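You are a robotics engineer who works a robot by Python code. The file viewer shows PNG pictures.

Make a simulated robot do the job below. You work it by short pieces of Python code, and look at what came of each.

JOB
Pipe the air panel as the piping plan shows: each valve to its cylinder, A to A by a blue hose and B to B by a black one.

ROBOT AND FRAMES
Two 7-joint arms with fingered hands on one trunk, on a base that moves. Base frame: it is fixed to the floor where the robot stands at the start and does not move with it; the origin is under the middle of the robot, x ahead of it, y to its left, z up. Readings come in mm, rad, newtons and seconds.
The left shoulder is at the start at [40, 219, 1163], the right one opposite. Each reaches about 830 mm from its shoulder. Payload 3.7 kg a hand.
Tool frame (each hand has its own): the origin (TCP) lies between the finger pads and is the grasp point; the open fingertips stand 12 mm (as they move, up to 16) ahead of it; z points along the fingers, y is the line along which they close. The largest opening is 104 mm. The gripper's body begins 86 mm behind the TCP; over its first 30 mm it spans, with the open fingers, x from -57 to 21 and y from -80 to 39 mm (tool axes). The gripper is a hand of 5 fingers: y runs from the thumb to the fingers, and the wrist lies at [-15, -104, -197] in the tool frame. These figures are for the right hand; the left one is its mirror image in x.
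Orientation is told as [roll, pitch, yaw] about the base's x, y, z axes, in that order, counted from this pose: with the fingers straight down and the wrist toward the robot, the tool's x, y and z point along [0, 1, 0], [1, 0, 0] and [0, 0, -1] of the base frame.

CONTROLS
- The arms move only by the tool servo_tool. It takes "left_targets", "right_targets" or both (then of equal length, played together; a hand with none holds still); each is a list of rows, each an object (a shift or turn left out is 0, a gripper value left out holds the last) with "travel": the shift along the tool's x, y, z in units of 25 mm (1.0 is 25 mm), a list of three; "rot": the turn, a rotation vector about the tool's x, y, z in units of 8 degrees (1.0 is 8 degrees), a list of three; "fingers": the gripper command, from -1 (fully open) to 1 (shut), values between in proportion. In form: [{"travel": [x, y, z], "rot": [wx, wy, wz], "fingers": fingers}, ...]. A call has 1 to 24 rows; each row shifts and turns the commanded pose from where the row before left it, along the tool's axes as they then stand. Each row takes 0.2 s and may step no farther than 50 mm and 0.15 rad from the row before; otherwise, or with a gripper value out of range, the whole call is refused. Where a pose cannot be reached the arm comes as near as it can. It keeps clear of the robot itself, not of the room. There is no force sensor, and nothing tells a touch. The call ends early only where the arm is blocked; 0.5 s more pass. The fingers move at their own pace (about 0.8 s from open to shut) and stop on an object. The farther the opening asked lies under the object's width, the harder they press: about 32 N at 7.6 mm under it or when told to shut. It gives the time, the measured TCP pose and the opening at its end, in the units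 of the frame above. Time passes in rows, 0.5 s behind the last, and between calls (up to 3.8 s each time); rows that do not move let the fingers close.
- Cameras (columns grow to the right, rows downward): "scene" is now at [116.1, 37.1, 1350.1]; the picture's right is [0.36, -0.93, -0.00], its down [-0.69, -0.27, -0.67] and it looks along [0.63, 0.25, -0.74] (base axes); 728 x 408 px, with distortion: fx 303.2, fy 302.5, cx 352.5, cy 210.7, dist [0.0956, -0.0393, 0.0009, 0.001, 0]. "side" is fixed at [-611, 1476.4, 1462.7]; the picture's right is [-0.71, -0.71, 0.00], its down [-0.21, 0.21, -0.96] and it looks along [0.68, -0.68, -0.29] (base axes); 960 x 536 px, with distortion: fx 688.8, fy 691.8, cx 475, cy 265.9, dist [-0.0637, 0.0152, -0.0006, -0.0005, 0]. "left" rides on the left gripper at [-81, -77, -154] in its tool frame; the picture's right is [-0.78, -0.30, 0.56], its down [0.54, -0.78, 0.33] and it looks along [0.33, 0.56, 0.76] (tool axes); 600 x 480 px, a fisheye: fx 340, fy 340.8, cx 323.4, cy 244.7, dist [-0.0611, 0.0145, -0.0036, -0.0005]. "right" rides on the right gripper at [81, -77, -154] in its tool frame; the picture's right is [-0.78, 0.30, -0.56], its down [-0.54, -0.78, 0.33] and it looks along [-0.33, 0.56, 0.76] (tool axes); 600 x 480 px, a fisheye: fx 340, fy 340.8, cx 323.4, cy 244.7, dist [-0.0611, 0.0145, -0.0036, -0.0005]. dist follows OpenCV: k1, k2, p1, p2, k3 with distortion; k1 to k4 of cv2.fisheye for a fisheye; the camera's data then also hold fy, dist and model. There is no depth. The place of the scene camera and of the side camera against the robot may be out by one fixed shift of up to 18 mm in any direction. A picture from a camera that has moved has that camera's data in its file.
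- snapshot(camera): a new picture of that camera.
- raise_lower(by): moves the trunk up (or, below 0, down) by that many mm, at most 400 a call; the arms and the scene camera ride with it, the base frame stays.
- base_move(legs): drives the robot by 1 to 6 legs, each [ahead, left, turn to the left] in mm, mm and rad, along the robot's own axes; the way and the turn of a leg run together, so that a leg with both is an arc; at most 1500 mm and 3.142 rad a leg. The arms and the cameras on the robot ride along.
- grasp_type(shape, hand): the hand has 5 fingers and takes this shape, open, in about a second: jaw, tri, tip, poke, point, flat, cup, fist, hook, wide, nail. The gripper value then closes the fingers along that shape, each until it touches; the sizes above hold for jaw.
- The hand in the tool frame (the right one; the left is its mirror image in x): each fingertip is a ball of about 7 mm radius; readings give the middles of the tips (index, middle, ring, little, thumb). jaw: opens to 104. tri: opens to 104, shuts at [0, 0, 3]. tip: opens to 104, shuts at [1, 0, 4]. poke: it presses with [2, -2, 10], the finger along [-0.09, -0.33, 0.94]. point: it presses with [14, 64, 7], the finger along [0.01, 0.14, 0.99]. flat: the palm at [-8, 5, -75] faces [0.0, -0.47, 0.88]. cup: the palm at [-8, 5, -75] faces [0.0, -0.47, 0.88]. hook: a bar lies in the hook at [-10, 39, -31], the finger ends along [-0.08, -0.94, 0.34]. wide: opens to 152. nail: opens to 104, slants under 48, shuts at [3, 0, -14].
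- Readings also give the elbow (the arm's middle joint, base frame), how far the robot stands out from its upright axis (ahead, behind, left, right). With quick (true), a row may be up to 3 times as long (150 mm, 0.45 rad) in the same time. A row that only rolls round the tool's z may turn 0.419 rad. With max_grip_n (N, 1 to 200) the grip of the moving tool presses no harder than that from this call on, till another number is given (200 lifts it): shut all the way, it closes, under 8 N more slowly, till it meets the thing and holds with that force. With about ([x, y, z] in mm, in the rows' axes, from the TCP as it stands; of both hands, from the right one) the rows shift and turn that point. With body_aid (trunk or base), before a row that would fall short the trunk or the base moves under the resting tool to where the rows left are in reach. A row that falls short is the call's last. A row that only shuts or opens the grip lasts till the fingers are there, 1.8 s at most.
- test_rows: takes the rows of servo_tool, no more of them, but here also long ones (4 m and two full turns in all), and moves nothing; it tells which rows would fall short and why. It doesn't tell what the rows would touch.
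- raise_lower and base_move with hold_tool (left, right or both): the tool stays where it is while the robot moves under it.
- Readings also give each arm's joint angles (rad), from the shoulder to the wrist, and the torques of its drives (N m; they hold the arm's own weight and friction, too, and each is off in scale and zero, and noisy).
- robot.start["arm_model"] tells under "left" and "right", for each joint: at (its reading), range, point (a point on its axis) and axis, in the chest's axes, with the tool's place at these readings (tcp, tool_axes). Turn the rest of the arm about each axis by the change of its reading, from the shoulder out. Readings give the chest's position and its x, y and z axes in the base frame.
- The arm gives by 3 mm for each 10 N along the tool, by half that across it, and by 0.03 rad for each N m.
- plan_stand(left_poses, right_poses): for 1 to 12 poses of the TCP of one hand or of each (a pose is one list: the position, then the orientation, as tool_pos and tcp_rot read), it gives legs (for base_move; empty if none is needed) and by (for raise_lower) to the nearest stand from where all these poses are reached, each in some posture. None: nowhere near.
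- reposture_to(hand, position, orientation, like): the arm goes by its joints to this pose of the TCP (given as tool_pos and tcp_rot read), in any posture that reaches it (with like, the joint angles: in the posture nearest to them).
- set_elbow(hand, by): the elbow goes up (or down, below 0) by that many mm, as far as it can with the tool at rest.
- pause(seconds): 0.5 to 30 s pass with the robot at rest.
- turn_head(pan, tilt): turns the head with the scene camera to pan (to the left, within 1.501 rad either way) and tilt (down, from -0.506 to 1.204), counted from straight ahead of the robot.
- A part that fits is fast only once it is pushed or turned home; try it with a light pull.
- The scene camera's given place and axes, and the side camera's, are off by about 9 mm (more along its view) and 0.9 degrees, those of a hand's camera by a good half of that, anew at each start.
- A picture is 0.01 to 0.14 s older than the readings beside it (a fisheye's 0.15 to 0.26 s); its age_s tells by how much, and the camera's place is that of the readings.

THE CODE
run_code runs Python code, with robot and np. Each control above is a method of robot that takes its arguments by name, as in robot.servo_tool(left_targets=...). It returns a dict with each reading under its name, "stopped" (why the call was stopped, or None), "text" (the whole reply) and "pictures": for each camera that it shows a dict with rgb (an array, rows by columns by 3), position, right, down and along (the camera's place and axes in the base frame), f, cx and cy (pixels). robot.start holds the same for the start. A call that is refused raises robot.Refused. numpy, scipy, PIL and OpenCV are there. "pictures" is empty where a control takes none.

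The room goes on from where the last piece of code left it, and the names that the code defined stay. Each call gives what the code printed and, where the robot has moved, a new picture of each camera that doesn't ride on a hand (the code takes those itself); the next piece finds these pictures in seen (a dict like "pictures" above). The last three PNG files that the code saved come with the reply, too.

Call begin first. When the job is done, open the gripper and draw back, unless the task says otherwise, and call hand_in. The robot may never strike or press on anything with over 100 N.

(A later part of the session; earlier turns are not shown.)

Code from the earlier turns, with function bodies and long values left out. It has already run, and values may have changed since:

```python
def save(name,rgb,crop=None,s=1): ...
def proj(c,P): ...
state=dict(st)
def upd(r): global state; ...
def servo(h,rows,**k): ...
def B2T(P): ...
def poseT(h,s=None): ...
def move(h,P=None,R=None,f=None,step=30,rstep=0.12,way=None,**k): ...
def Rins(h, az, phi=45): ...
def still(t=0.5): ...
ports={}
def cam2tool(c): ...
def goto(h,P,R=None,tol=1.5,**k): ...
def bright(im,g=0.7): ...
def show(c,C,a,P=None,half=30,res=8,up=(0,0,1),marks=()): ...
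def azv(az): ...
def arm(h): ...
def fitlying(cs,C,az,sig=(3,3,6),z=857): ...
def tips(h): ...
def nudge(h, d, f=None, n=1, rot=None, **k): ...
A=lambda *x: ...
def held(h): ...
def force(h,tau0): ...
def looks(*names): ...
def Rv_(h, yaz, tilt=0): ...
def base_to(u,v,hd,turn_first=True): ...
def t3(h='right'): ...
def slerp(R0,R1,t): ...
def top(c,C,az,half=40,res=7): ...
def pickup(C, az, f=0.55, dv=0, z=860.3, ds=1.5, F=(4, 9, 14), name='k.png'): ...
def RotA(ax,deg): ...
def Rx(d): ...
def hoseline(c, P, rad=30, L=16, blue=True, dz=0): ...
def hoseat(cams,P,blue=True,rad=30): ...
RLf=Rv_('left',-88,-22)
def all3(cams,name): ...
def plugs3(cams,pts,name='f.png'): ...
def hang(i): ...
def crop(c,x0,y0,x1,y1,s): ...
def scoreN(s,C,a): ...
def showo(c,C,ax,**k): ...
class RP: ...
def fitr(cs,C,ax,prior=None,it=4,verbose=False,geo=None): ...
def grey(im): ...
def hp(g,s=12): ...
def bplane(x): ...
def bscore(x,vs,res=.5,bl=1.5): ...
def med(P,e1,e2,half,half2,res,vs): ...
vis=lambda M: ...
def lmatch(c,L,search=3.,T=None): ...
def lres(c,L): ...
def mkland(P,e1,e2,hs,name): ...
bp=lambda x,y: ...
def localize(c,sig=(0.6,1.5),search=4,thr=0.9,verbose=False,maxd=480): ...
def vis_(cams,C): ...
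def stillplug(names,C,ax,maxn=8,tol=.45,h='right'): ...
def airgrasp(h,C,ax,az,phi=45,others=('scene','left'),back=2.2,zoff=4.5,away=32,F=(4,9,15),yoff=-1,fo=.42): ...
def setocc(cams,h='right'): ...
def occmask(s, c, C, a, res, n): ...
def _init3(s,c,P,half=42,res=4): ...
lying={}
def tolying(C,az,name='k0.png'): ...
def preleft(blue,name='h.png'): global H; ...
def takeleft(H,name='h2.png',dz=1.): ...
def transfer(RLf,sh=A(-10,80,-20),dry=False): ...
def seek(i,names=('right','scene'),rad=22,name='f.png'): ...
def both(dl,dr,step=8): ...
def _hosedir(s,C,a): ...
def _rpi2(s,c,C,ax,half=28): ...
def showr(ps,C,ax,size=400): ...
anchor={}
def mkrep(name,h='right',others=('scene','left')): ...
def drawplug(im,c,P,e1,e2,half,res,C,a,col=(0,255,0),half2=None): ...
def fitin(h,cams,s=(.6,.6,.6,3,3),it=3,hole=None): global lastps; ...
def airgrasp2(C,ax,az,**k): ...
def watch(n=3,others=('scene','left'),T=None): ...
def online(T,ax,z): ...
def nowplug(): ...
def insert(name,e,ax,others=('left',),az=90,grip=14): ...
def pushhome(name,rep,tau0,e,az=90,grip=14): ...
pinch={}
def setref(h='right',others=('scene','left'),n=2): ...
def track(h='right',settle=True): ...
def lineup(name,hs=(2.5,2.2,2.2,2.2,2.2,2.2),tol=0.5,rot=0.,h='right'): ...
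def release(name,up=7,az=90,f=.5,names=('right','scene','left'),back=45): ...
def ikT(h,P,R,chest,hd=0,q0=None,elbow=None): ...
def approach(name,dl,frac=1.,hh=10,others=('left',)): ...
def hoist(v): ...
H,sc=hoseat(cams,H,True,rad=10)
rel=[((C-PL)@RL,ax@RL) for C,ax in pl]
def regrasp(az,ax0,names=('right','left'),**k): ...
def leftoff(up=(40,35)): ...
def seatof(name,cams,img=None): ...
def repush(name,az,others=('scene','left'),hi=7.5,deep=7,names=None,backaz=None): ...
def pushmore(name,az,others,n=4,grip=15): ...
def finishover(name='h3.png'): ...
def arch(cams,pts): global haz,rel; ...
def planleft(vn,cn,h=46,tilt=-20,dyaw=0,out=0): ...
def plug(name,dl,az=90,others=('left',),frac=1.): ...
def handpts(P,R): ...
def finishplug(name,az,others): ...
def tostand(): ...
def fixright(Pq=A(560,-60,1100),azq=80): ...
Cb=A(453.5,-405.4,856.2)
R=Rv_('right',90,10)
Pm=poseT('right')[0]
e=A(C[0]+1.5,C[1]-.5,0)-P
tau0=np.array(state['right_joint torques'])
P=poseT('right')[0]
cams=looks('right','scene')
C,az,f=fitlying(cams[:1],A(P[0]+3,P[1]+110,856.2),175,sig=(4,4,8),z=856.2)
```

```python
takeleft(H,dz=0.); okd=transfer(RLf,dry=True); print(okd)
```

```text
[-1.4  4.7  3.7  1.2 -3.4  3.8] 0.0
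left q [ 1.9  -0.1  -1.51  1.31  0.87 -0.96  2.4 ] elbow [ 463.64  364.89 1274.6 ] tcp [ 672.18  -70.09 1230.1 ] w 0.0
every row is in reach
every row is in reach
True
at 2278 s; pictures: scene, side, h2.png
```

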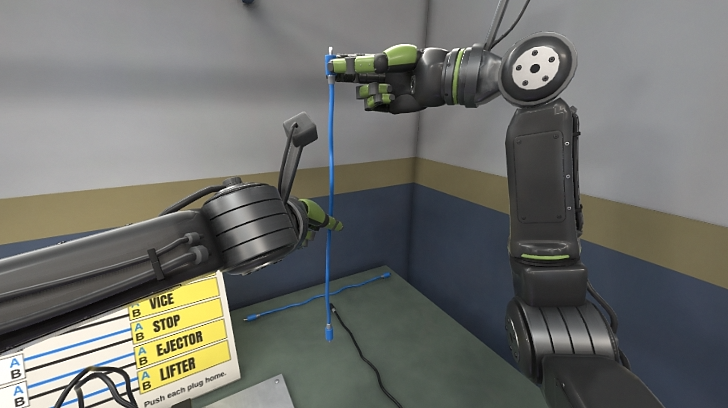

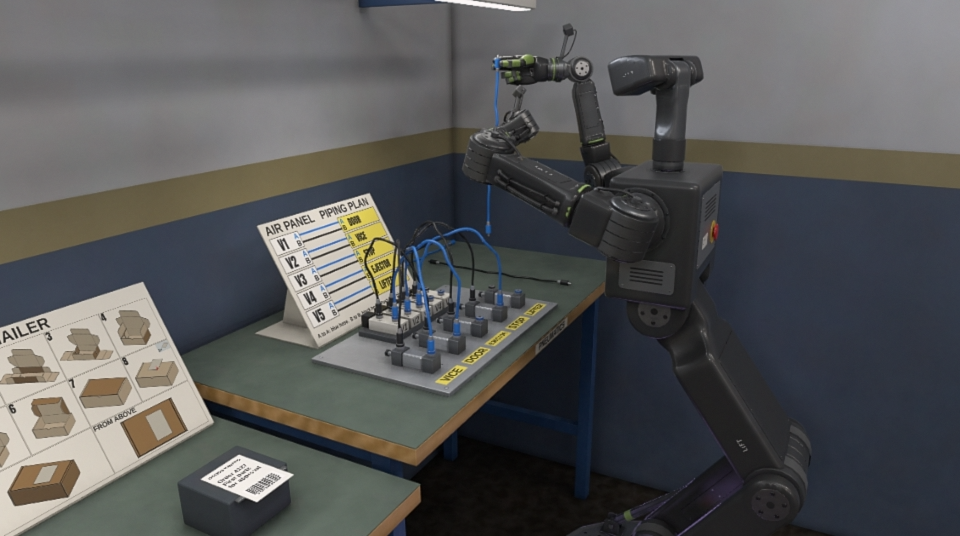

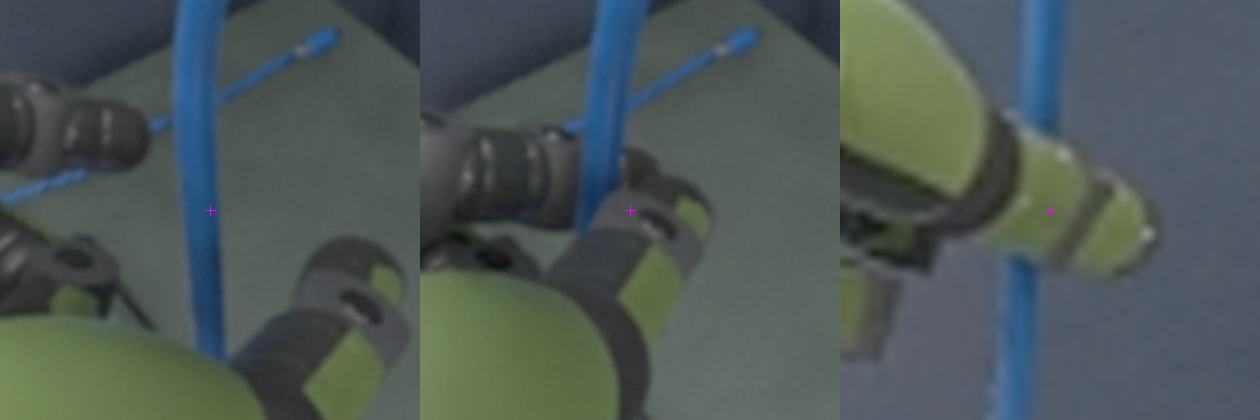

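```python
def elbowto(z,h='right',tol=25):
    d=z-B2T(state[h+'_elbow'])[2]
    if abs(d)>tol: upd(robot.set_elbow(hand=h,by=float(d)))
def finishover(name='h3.png'):
    transfer(RLf); upd(robot.turn_head(pan=0,tilt=.75))
    servo('right',[{'fingers':.4},{},{}]); P,R=poseT('right'); R1=RotA([0,1,0],-50)@Rins('right',80,70); R2=Rins('right',88,45)
    move('right',way=[(P+A(-10,-60,10),R),(A(540,-90,1160),R1)])
    move('right',A(575,-90,1120),slerp(R1,R2,.5)); arm('right')
    if B2T(state['right_elbow'])[2]>985: elbowto(950); arm('right')
    move('right',A(610,-90,1080),R2); arm('right')
    if B2T(state['right_elbow'])[2]>1090 and state['right_joint angles'][1]<1.55: elbowto(1050); arm('right')
    upd(robot.grasp_type(shape='tip',hand='right')); servo('right',[{'fingers':.42},{}],max_grip_n=4)
    cams=looks('left','right','scene'); all3(cams,name); return cams
cams=finishover()
```

```text
[  8.9   8.4   4.9  -7.7   8.    4.4   1.2 -14.5   4.2]
left q [ 1.84 -0.07 -1.35  0.73  2.28 -1.1  -0.76] elbow [ 471.33  376.34 1257.4 ] tcp [ 664.82   11.53 1209.6 ] w 0.0
right q [ 0.3  -0.01  0.4   1.82  2.57 -1.5  -1.05] elbow [278.75 -26.77 874.9 ] tcp [ 472.92    9.76 1161.  ] w 2.9
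miss right [ 0.1  -0.43  4.2 ] 0.7
right q [-0.2   1.17  0.45  2.03  2.06 -0.64  0.21] elbow [ 160.68 -312.43 1052.5 ] tcp [ 576.68  -91.71 1120.9 ] w 31.9
right q [ 0.18  0.73  0.49  2.04  1.65 -1.14  0.39] elbow [ 223.15 -235.32  946.6 ] tcp [ 576.67  -90.04 1120.1 ] w 31.9
right q [ 0.52  1.    0.02  1.87  1.51 -1.34  0.7 ] elbow [ 265.81 -286.64 1035.1 ] tcp [ 610.16  -90.65 1078.5 ] w 31.9
at 2299 s; pictures: scene, side, h3.png
```

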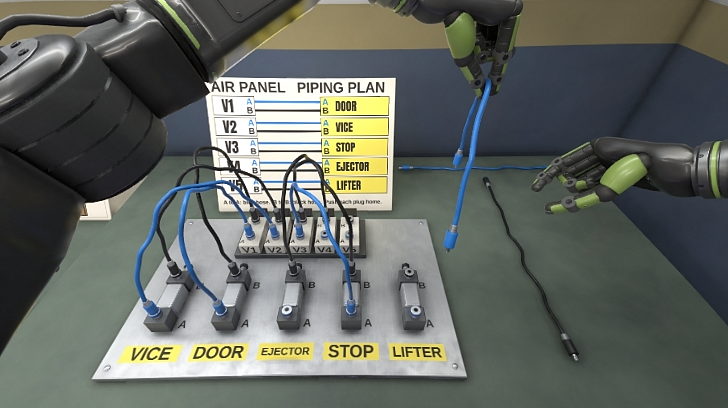

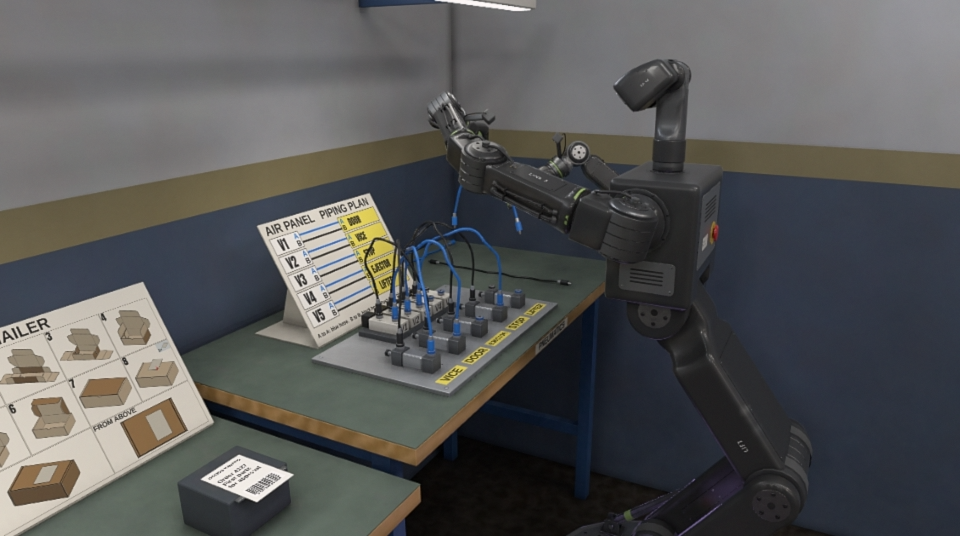

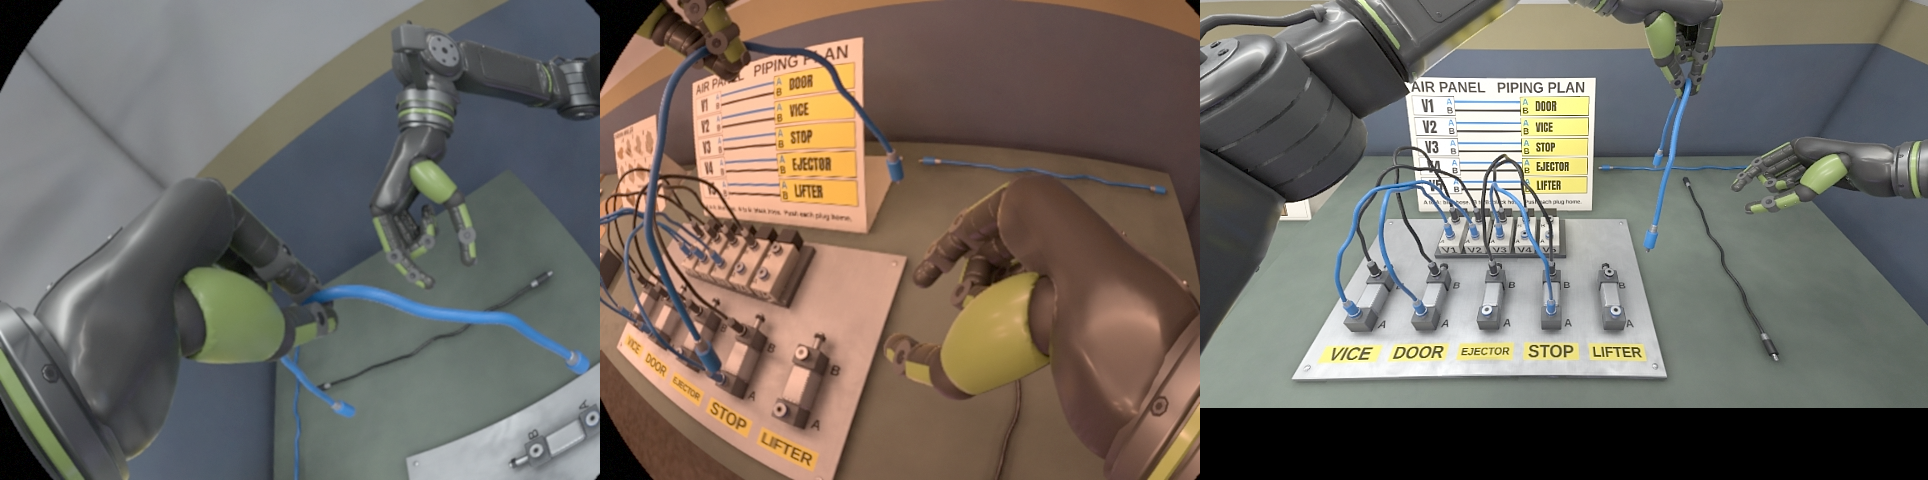

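```python
arch(cams,[[(577,363),(110,361),(450,240)],[(345,409),(296,169),(458,158)]])
Pt,Rt=planleft('V4A','EJECTORA',out=0)
print([n for n in ('proj','project','toplane','ray','rays') if n in globals()])
```

```text
[ 542.14   50.51 1060.23] [-0.36  0.14 -0.92] [66, 81, 107] rel left [-120.58   38.33 -149.77] 196.05799712403208
[ 766.06  -18.22 1037.64] [-0.06  0.   -1.  ] [63, 83, 103] rel left [ 103.34  -30.39 -172.36] 203.25376461150637
span 235.31597206829426 hose az minus left yaw 71.04257196996483
yaw -88.15471375622546 left [ 586.98  260.88 1130.33] far [690.93 237.34 957.27] [-0.06  0.04 -1.  ] near [466.87 304.94 981.77] [-0.36  0.17 -0.92] port [528.91 287.22 903.09] mid [609.92 262.28 907.18]
['proj', 'toplane', 'ray']
at 2299 s; pictures: f.png
```

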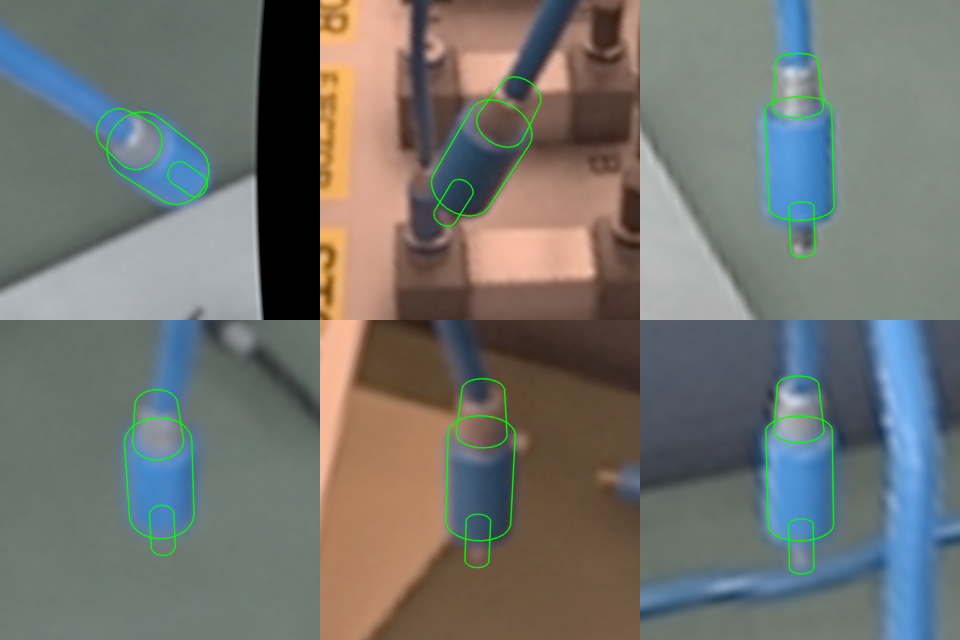

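```python
move('right',A(720,-30,1010),Rins('right',105,55),step=25); arm('right')
cams=looks('right','scene'); cr,cs_=cams
sd=seen['side'] if 'side' in seen else None
save('a.png',np.hstack([crop(cr,0,40,330,400,3),np.pad(crop(cs_,230,130,390,330,5),((0,80),(0,0),(0,0)))]))
```

```text
right q [ 0.88  0.6  -0.26  1.14  1.59 -1.4   0.14] elbow [ 384.49 -195.66 1019.7 ] tcp [ 719.71  -27.84 1010.5 ] w 30.9
at 2301 s; pictures: scene, side, a.png
```

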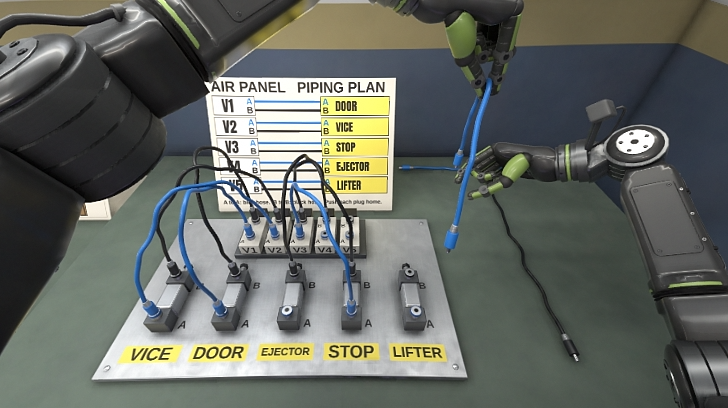

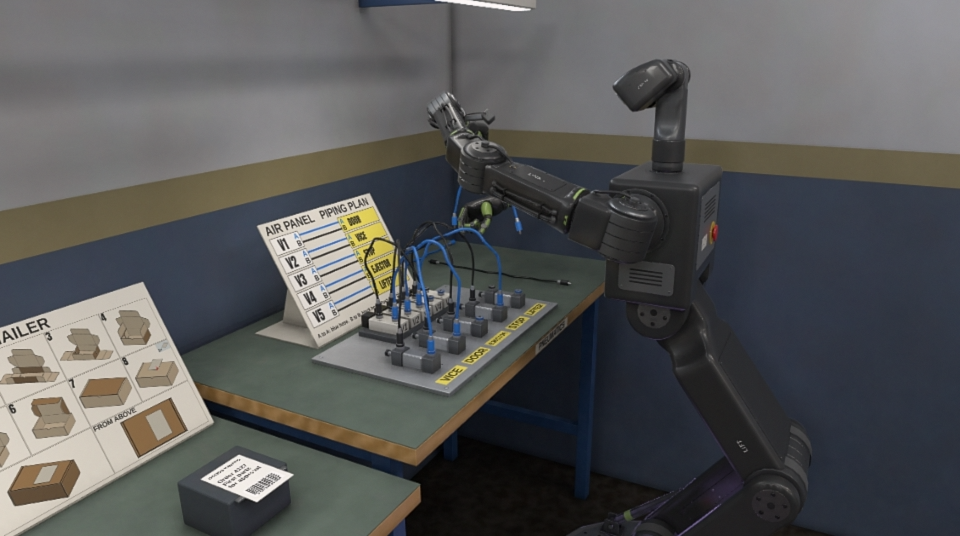

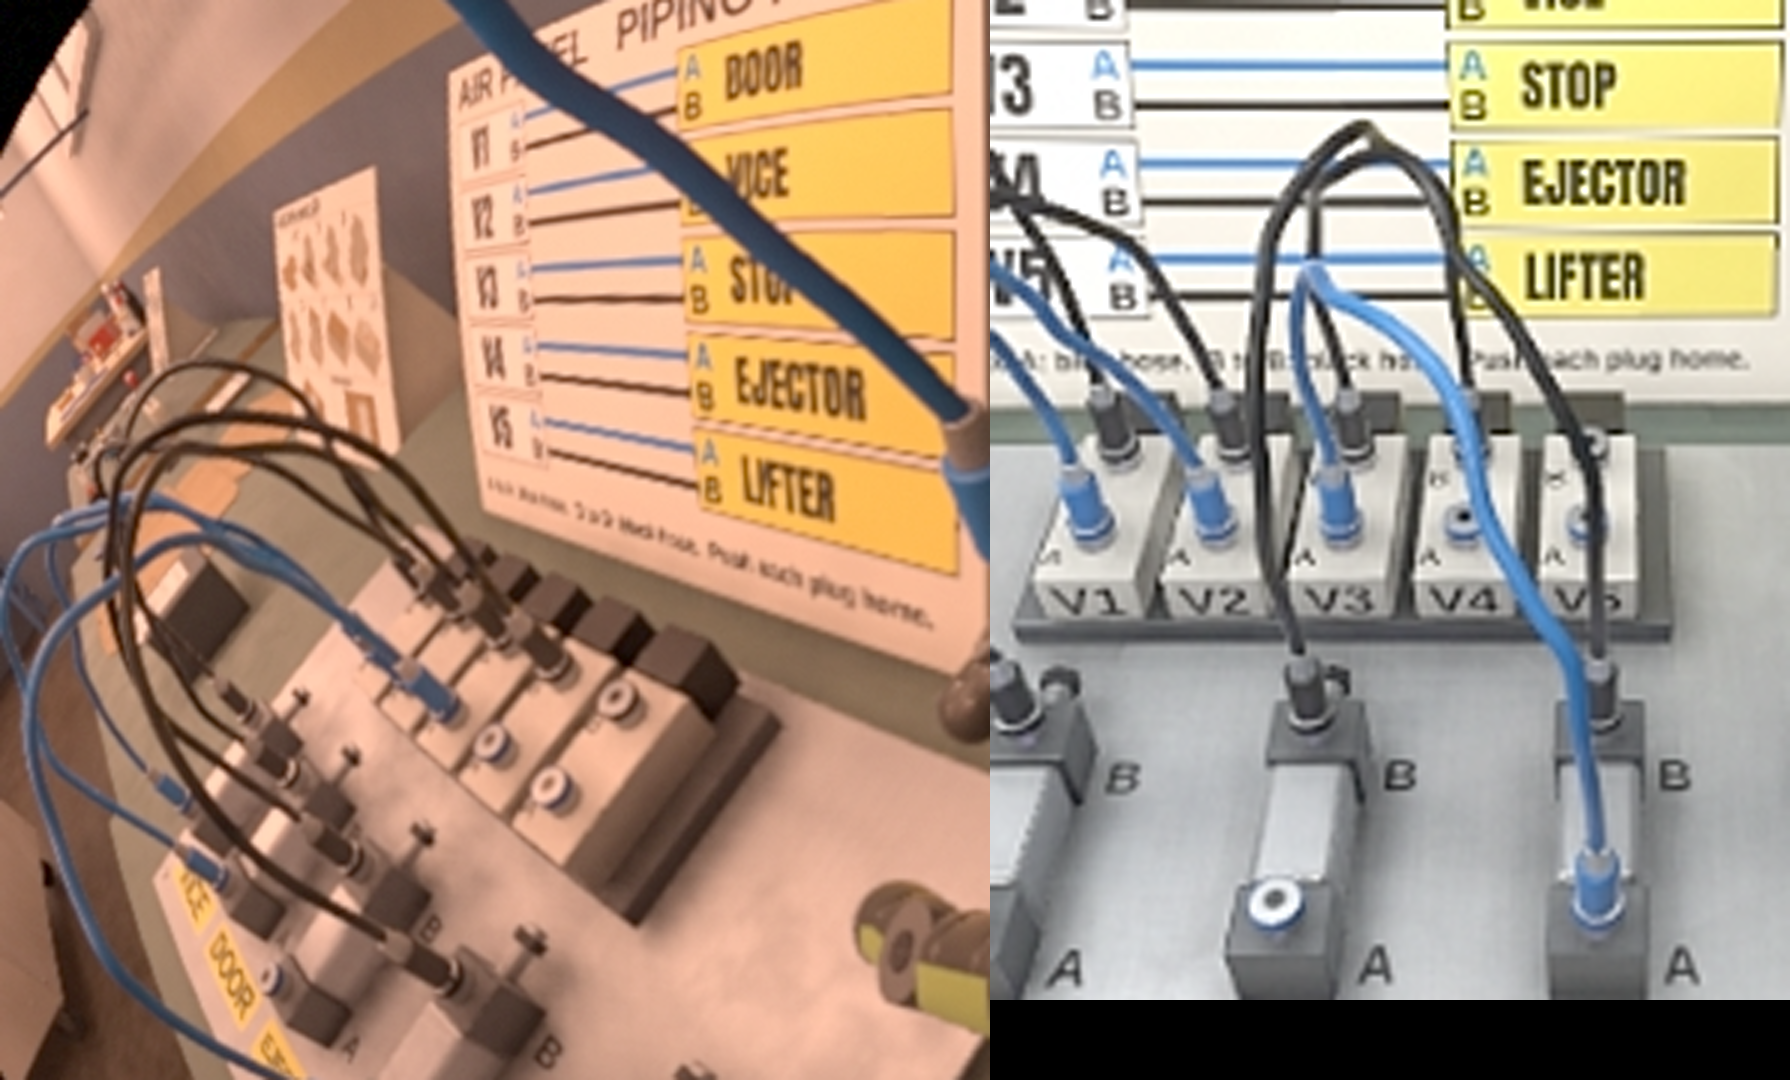

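```python
from scipy.optimize import least_squares
from scipy.interpolate import CubicSpline
from scipy.spatial import cKDTree
def dens(p,n=200):
    p=np.array(p,float); s=np.r_[0,np.cumsum(np.linalg.norm(np.diff(p,axis=0),axis=1))]; return CubicSpline(s,p)(np.linspace(0,s[-1],n))
def fitarch(c0,c1,obs):
    a=ports[c0]+A(0,0,30); b=ports[c1]+A(0,0,30); t=np.linspace(0,1,11)[1:-1]
    X0=np.array([a+(b-a)*(1-np.cos(np.pi*x))/2+A(0,0,185*np.sin(np.pi*x)) for x in t]); T_=[(c,cKDTree(dens(p,600)),dens(p,40)) for c,p in obs]
    def cur(x): return CubicSpline(np.arange(11),np.vstack([a,x.reshape(-1,3),b]))(np.linspace(0,10,80))
    def res(x):
        Q=cur(x); r=[]
        for c,tr,pp in T_:
            u=proj(c,Q); ins=(u[:,1]<398)|(c['name']!='right'); r+=[tr.query(u)[0]*ins*.5,cKDTree(dens(u,600)).query(pp)[0]]
        K=np.vstack([a,x.reshape(-1,3),b]); d=np.linalg.norm(np.diff(K,axis=0),axis=1); r+=[.05*(d-d.mean()),.02*np.diff(K,2,axis=0).ravel(),.01*(x-X0.ravel())]
        return np.concatenate(r)
    s=least_squares(res,X0.ravel(),max_nfev=60); Q=cur(s.x); print(c0,c1,'rms',np.sqrt(np.mean(s.fun**2)).round(2),'len',np.linalg.norm(np.diff(Q,axis=0),axis=1).sum().round()); print(np.round(Q[::7]).astype(int).tolist()); return Q
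R_=lambda L:[(x/3,40+y/3) for x,y in L]; S_=lambda L:[(230+(x-990)/5,130+y/5) for x,y in L]
arcs={}
arcs['V3B']=fitarch('STOPB','V3B',[(cr,R_([(380,938),(300,890),(230,840),(175,770),(140,690),(128,600),(130,510),(160,460),(210,445),(270,450),(330,480),(400,540),(460,598)])),(cs_,S_([(1600,655),(1595,560),(1592,460),(1545,380),(1500,310),(1460,260),(1435,190),(1390,150),(1350,165),(1315,190),(1315,260),(1325,330),(1345,390)]))])
arcs['V4B']=fitarch('EJECTORB','V4B',[(cr,R_([(300,818),(240,775),(170,725),(125,650),(108,560),(120,470),(170,425),(230,410),(300,418),(370,450),(430,510),(505,613)])),(cs_,S_([(1298,650),(1275,580),(1260,480),(1258,380),(1265,260),(1295,180),(1340,135),(1365,125),(1410,165),(1445,230),(1455,310),(1465,388)]))])
arcs['V3A']=fitarch('STOPA','V3A',[(cr,R_([(330,1080),(200,1030),(100,940),(50,830),(30,720),(50,640),(110,575),(170,540),(230,545),(300,590),(370,645),(400,667)])),(cs_,S_([(1598,845),(1585,740),(1565,650),(1510,570),(1475,480),(1455,390),(1400,325),(1340,300),(1312,265),(1298,320),(1305,390),(1330,465)]))])
def clear(P,R):
    return {k:{n:int(np.linalg.norm(Q-v,axis=1).min()) for n,Q in arcs.items()} for k,v in handpts(P,R).items() if k in('cam','thumbbase','knuckle','wrist')}
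T=ports['V4A']
for az_ in (90,100,108):
    for h in (50,14): print(az_,h,clear(T+A(0,0,h),Rins('right',az_,45)))
```

```text
STOPB V3B rms 0.43 len 444.0
[[604, 182, 933], [600, 182, 990], [605, 185, 1034], [624, 209, 1068], [648, 228, 1090], [668, 238, 1096], [680, 255, 1090], [677, 257, 1090], [676, 245, 1093], [706, 275, 1063], [723, 289, 1012], [732, 287, 957]]
EJECTORB V4B rms 0.25 len 410.0
[[604, 287, 933], [601, 288, 983], [601, 285, 1027], [624, 283, 1070], [649, 274, 1097], [672, 263, 1101], [683, 254, 1099], [684, 252, 1098], [706, 257, 1083], [732, 246, 1045], [738, 239, 1003], [735, 238, 956]]
STOPA V3A rms 0.96 len 406.0
[[529, 182, 933], [532, 185, 995], [536, 191, 1024], [549, 208, 1051], [572, 218, 1078], [598, 236, 1087], [617, 258, 1082], [626, 260, 1079], [639, 266, 1075], [664, 277, 1055], [678, 286, 1017], [687, 289, 960]]
90 50 {'knuckle': {'V3B': 83, 'V4B': 33, 'V3A': 99}, 'wrist': {'V3B': 113, 'V4B': 189, 'V3A': 132}, 'cam': {'V3B': 62, 'V4B': 97, 'V3A': 62}, 'thumbbase': {'V3B': 28, 'V4B': 107, 'V3A': 86}}
90 14 {'knuckle': {'V3B': 81, 'V4B': 32, 'V3A': 95}, 'wrist': {'V3B': 101, 'V4B': 194, 'V3A': 119}, 'cam': {'V3B': 33, 'V4B': 94, 'V3A': 47}, 'thumbbase': {'V3B': 31, 'V4B': 111, 'V3A': 98}}
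100 50 {'knuckle': {'V3B': 75, 'V4B': 24, 'V3A': 94}, 'wrist': {'V3B': 126, 'V4B': 191, 'V3A': 152}, 'cam': {'V3B': 67, 'V4B': 100, 'V3A': 75}, 'thumbbase': {'V3B': 41, 'V4B': 116, 'V3A': 98}}
100 14 {'knuckle': {'V3B': 73, 'V4B': 24, 'V3A': 91}, 'wrist': {'V3B': 115, 'V4B': 196, 'V3A': 146}, 'cam': {'V3B': 42, 'V4B': 97, 'V3A': 63}, 'thumbbase': {'V3B': 43, 'V4B': 116, 'V3A': 110}}
108 50 {'knuckle': {'V3B': 69, 'V4B': 18, 'V3A': 90}, 'wrist': {'V3B': 137, 'V4B': 193, 'V3A': 168}, 'cam': {'V3B': 73, 'V4B': 103, 'V3A': 86}, 'thumbbase': {'V3B': 51, 'V4B': 115, 'V3A': 107}}
108 14 {'knuckle': {'V3B': 66, 'V4B': 18, 'V3A': 86}, 'wrist': {'V3B': 128, 'V4B': 198, 'V3A': 166}, 'cam': {'V3B': 51, 'V4B': 99, 'V3A': 77}, 'thumbbase': {'V3B': 53, 'V4B': 113, 'V3A': 120}}
at 2301 s; pictures: none, as the robot has not moved
```

```python
move('right',way=[(A(690,-100,1000),Rins('right',100,50))],step=15)
G=A(638,247,1150); Pg=G-Rt@rel[1][0]; print(Pg)
move('left',way=[(A(610,80,1275),Rt),(A(545,170,1322),Rt),(Pg,Rt)],step=13); arm('left')
move('right',A(690,60,1030),Rins('right',100,55),step=20); still(2)
C,ax=seek(1,names=('right','scene','left'),rad=14)
```

```text
[ 534.05  270.54 1323.07]
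left q [ 2.04  0.71 -1.24  1.46  2.43 -1.35 -0.48] elbow [ 388.55  611.1  1294.3 ] tcp [ 534.75  270.16 1324.7 ] w 0.0
expected [ 639.2   247.81 1150.44] [-0.05  0.05 -1.  ] found [ 637.69  241.76 1151.51] [-0.   -0.02 -1.  ] [135, 153, 63]
[ 637.62  241.94 1150.54] [-0.  0. -1.] [0.74, 1.33, 0.47]
at 2314 s; pictures: scene, side, e_f.png, f.png
```

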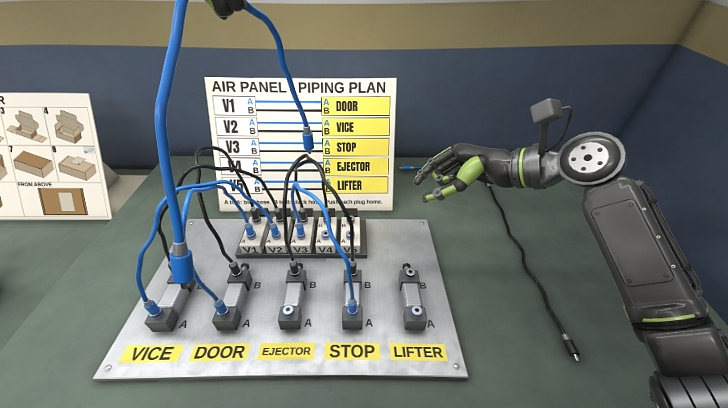

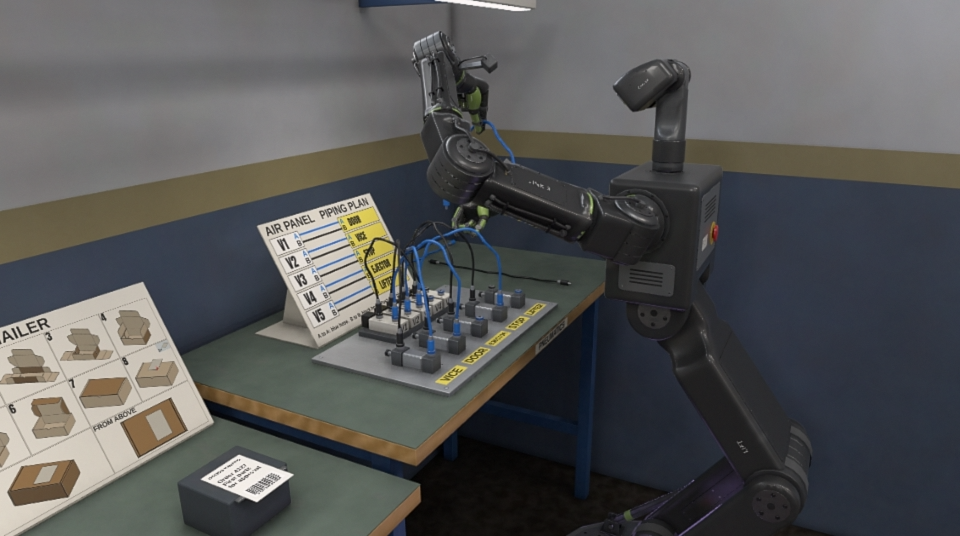

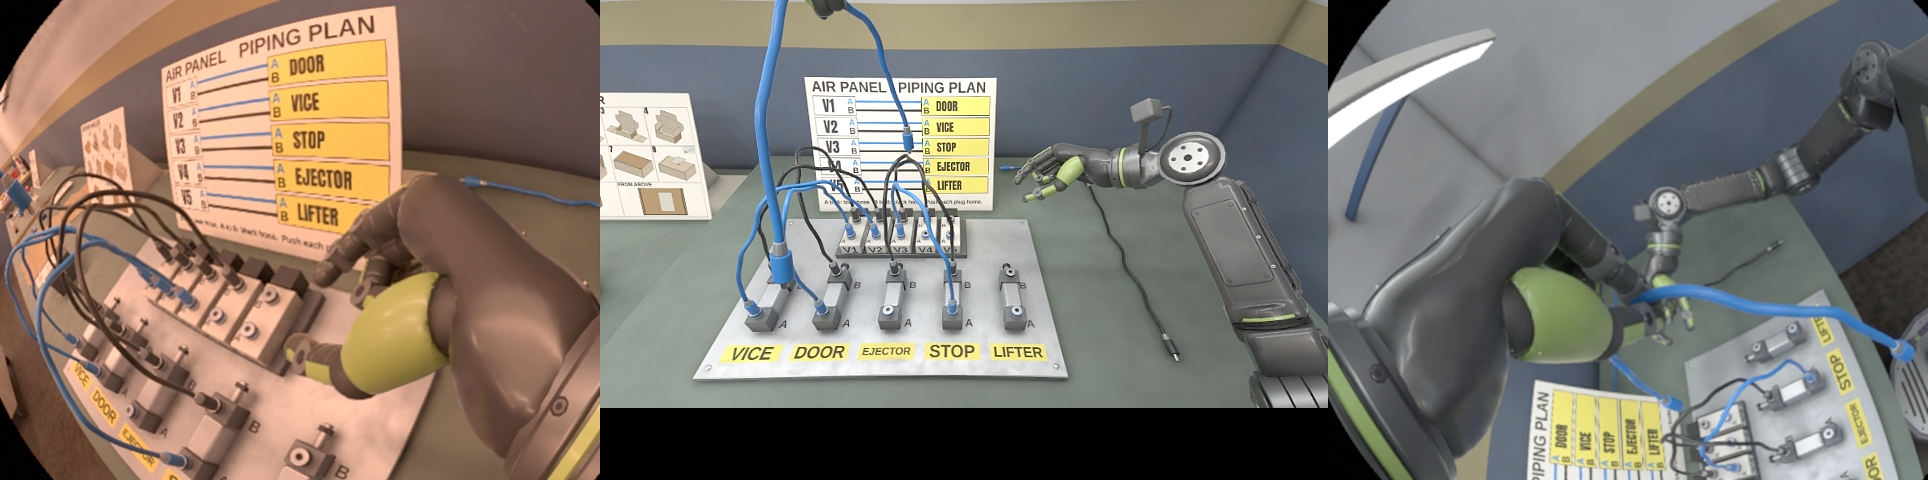

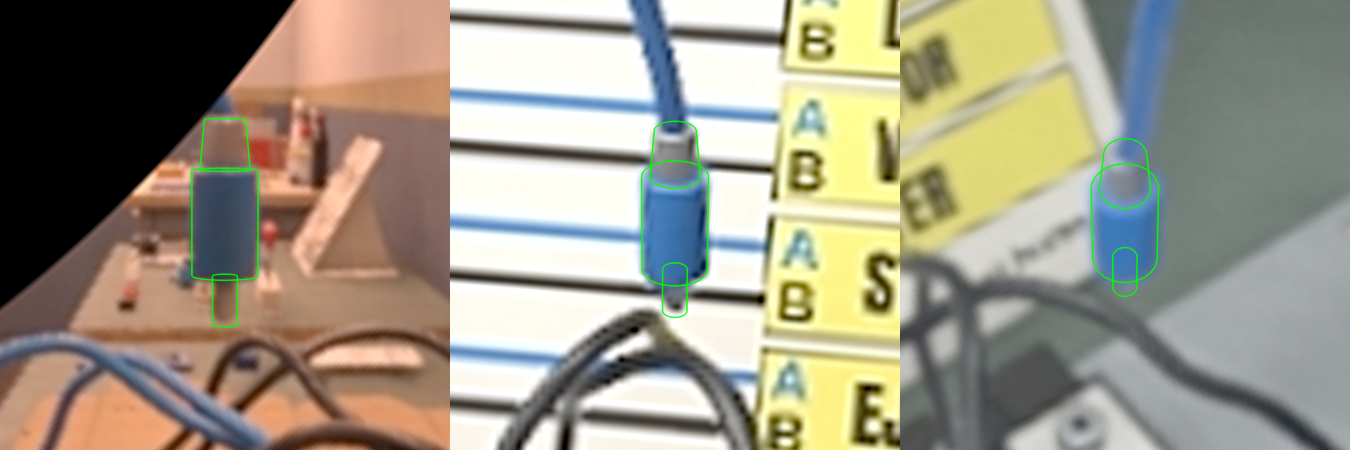

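```python
PL,RL=poseT('left'); rel[1]=((C-PL)@RL,ax@RL); off=C-PL
move('left',A(638,246,1125)-off,Rt,step=8); move('left',A(638,246,1048)-off,Rt,step=8); still(.8)
cams=looks('right','scene','left'); i1=np.hstack([show(c,None,None,P=A(640,246,1065),half=70,res=3) for c in cams])
move('left',way=[(A(660,243,1010)-off,Rt),(A(688,238,958)-off,Rt)],step=8); still(1.5)
cams=looks('right','scene','left'); i2=np.hstack([show(c,None,None,P=A(660,243,1030),half=105,res=2) for c in cams]); save('t.png',np.vstack([i1,i2]))
C,ax=seek(1,names=('right','scene','left'),rad=12)
```

```text
expected [689.83 236.95 957.68] [-0.   -0.01 -1.  ] found [688.56 237.22 959.29] [-0.04 -0.02 -1.  ] [88, 78, 72]
[689.02 237.49 957.48] [-0.01  0.01 -1.  ] [0.4, 0.9, 0.59]
at 2326 s; pictures: scene, side, t.png, e_f.png, f.png
```

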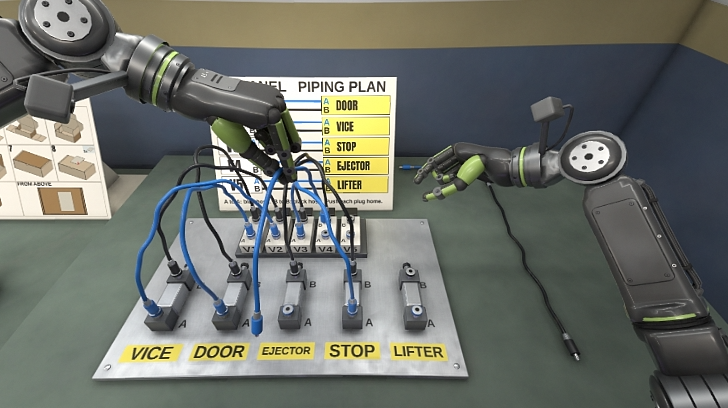

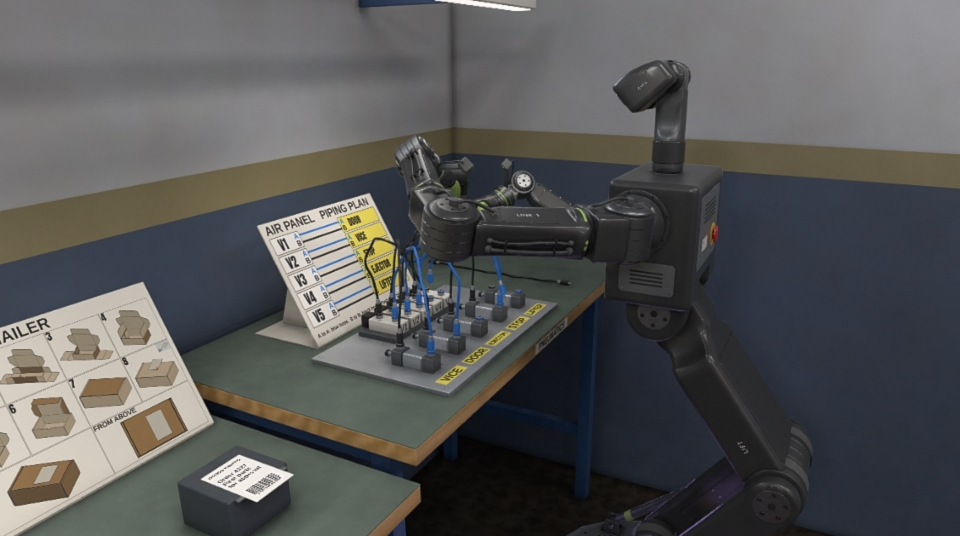

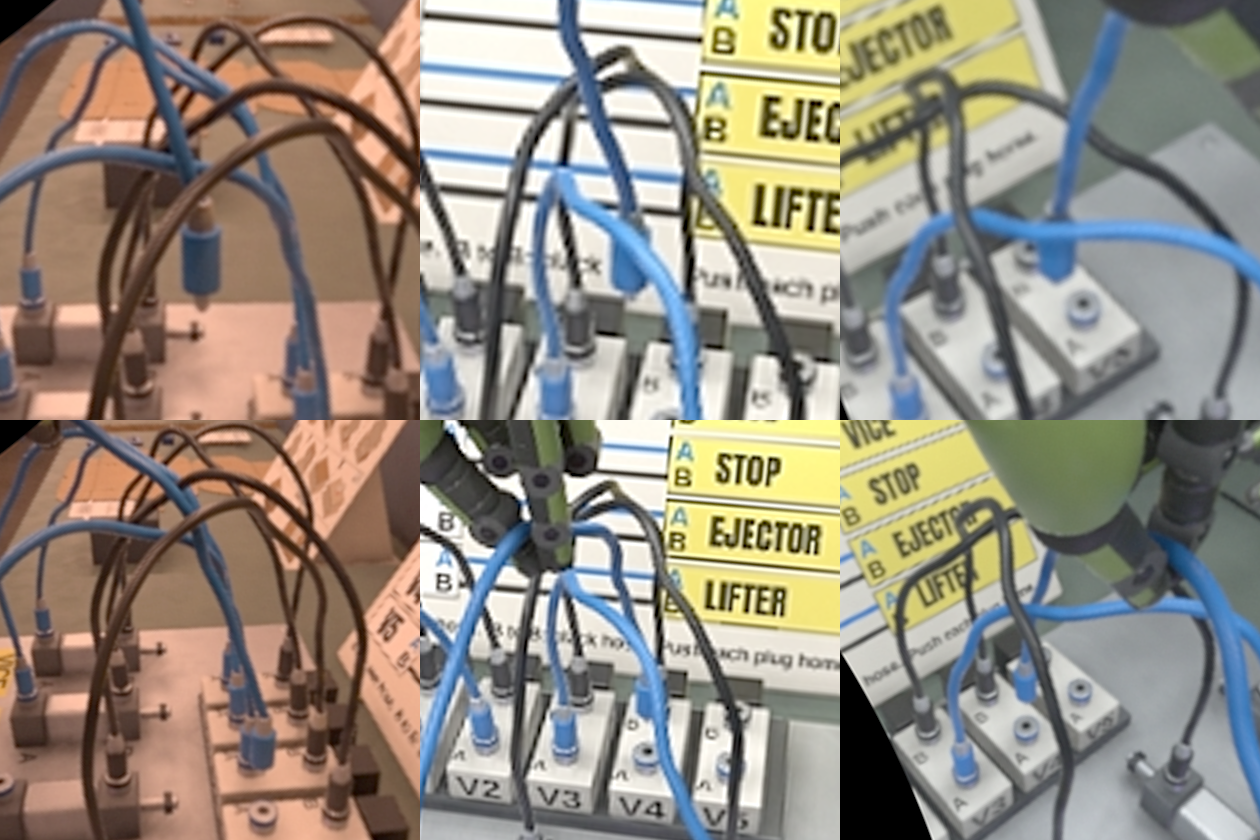

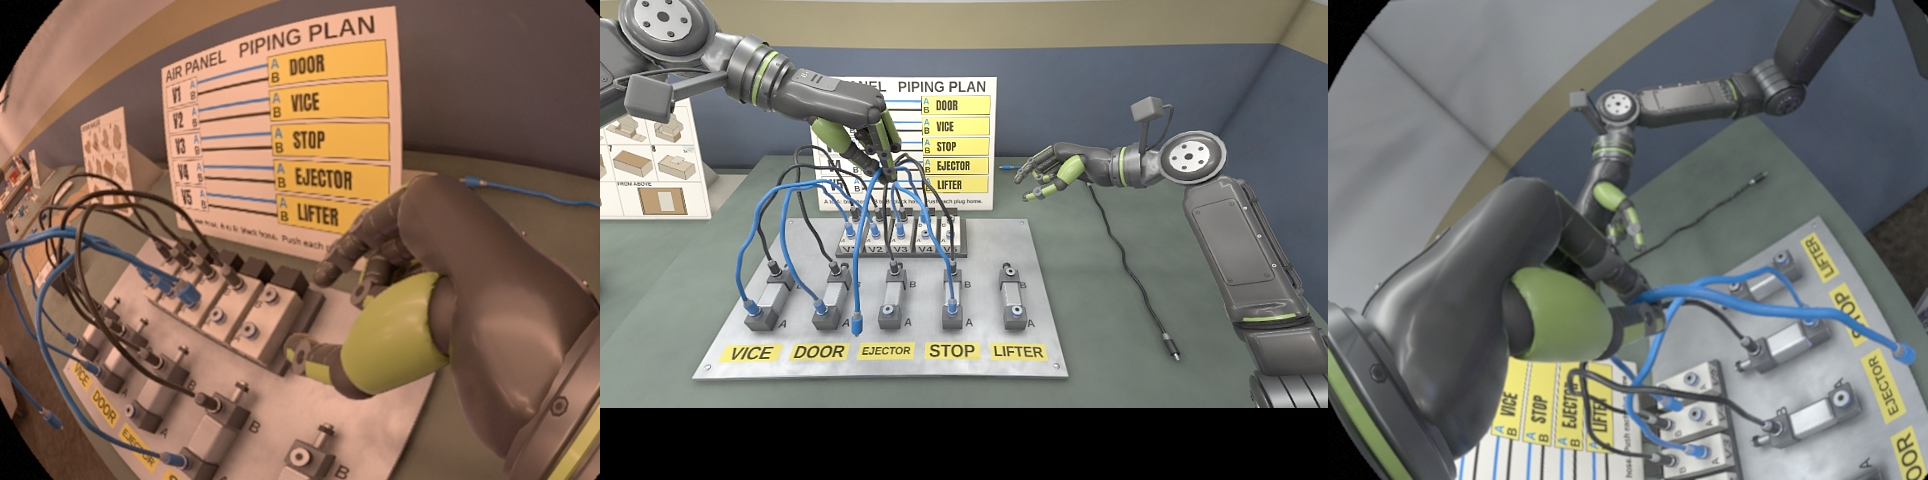

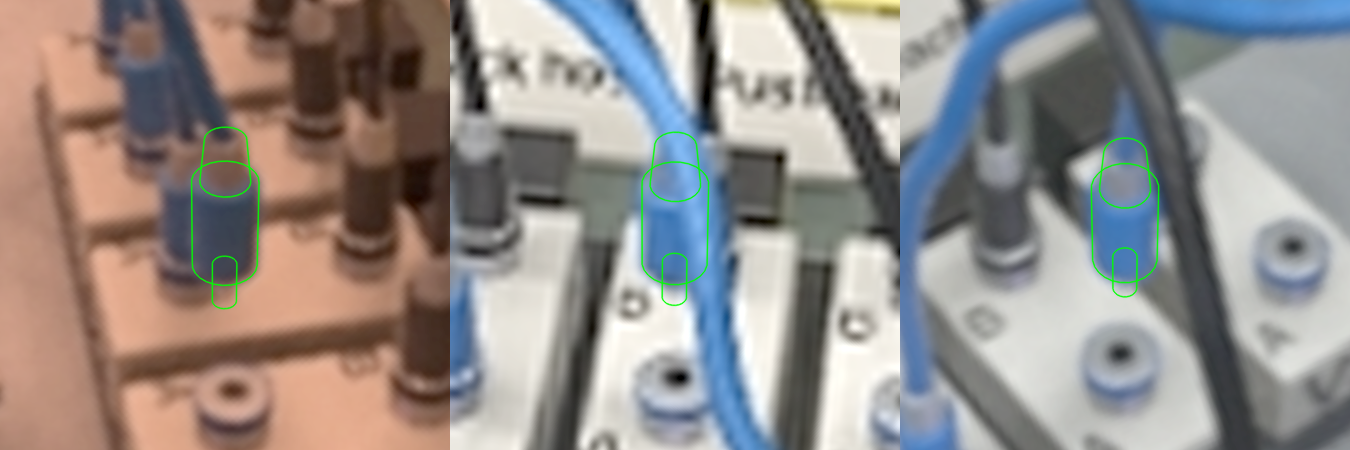

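```python
az=97; T=ports['V4A']; ax0=ax.copy()
move('right',T+A(0,0,60)-75*azv(az),Rins('right',az,45),step=20); arm('right')
ok=airgrasp2(C,ax,az,others=('left',),zoff=4.1,back=2.8,F=(4,8),away=28); print(ok); arm('right'); print(poseT('left')[0])
if ok:
    anchor['right']=None
    C,ax=approach('V4A',A(14,2,-26),1,hh=8,others=('left',)); print(tips('right')[0].ravel())
    q=pinch['right'][0]; print('depth in pinch',(q[0]+q[2])*.7071)
```

```text
miss right [ 1.49 -2.17 -2.43] 0.4
right q [ 0.78  0.4  -0.53  1.62  1.01 -1.15  0.76] elbow [ 383.63 -134.54  971.2 ] tcp [698.59 165.07 973.7 ] w 30.9
near [689.37 238.53 957.47] (array([18.96, -1.19, 27.67]), 46.0, 0.7) [0.52, 0.53]
in [689.23 238.75 957.43] (array([ 0.27, -1.12,  5.06]), 46.0, 0.7) [0.49, 0.57]
in [689.25 238.82 957.53] (array([-2.15, -0.87,  6.39]), 45.9, 0.7) [0.57, 0.56]
F 4 [  1.7  11.1   3.5  -0.2 -13.5   3. ] 7.4
F 8 [  1.1   9.8   5.   -0.2 -13.5   3. ] 5.3
held [array([-2.08, -0.85,  7.02]), 46.6, 0.3] [0.5, 0.49]
anchor 3.5512924335661875
True
right q [ 0.78  0.26 -0.62  1.61  0.84 -1.12  0.88] elbow [395.41 -89.83 962.  ] tcp [690.59 236.74 963.8 ] w 5.5
[ 585.79  267.1  1130.1 ]
ref 2338.4 [-0.02 -0.   -1.  ] [array([-1.82, -1.13,  6.67]), 46.1, -1.1] [0.54, 0.38] [ 0.68 -1.07  4.26] -3.5
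ref 2339.3 [-0.03  0.   -1.  ] [array([-1.87, -1.2 ,  6.66]), 45.9, -1.7] [0.57, 0.42] [ 0.62 -1.1   4.24] -3.5
[  1.1   9.8   5.   -0.2 -13.5   3. ]
depth in pinch 3.466963468534152
at 2339 s; pictures: scene, side, g.png, r.png
```

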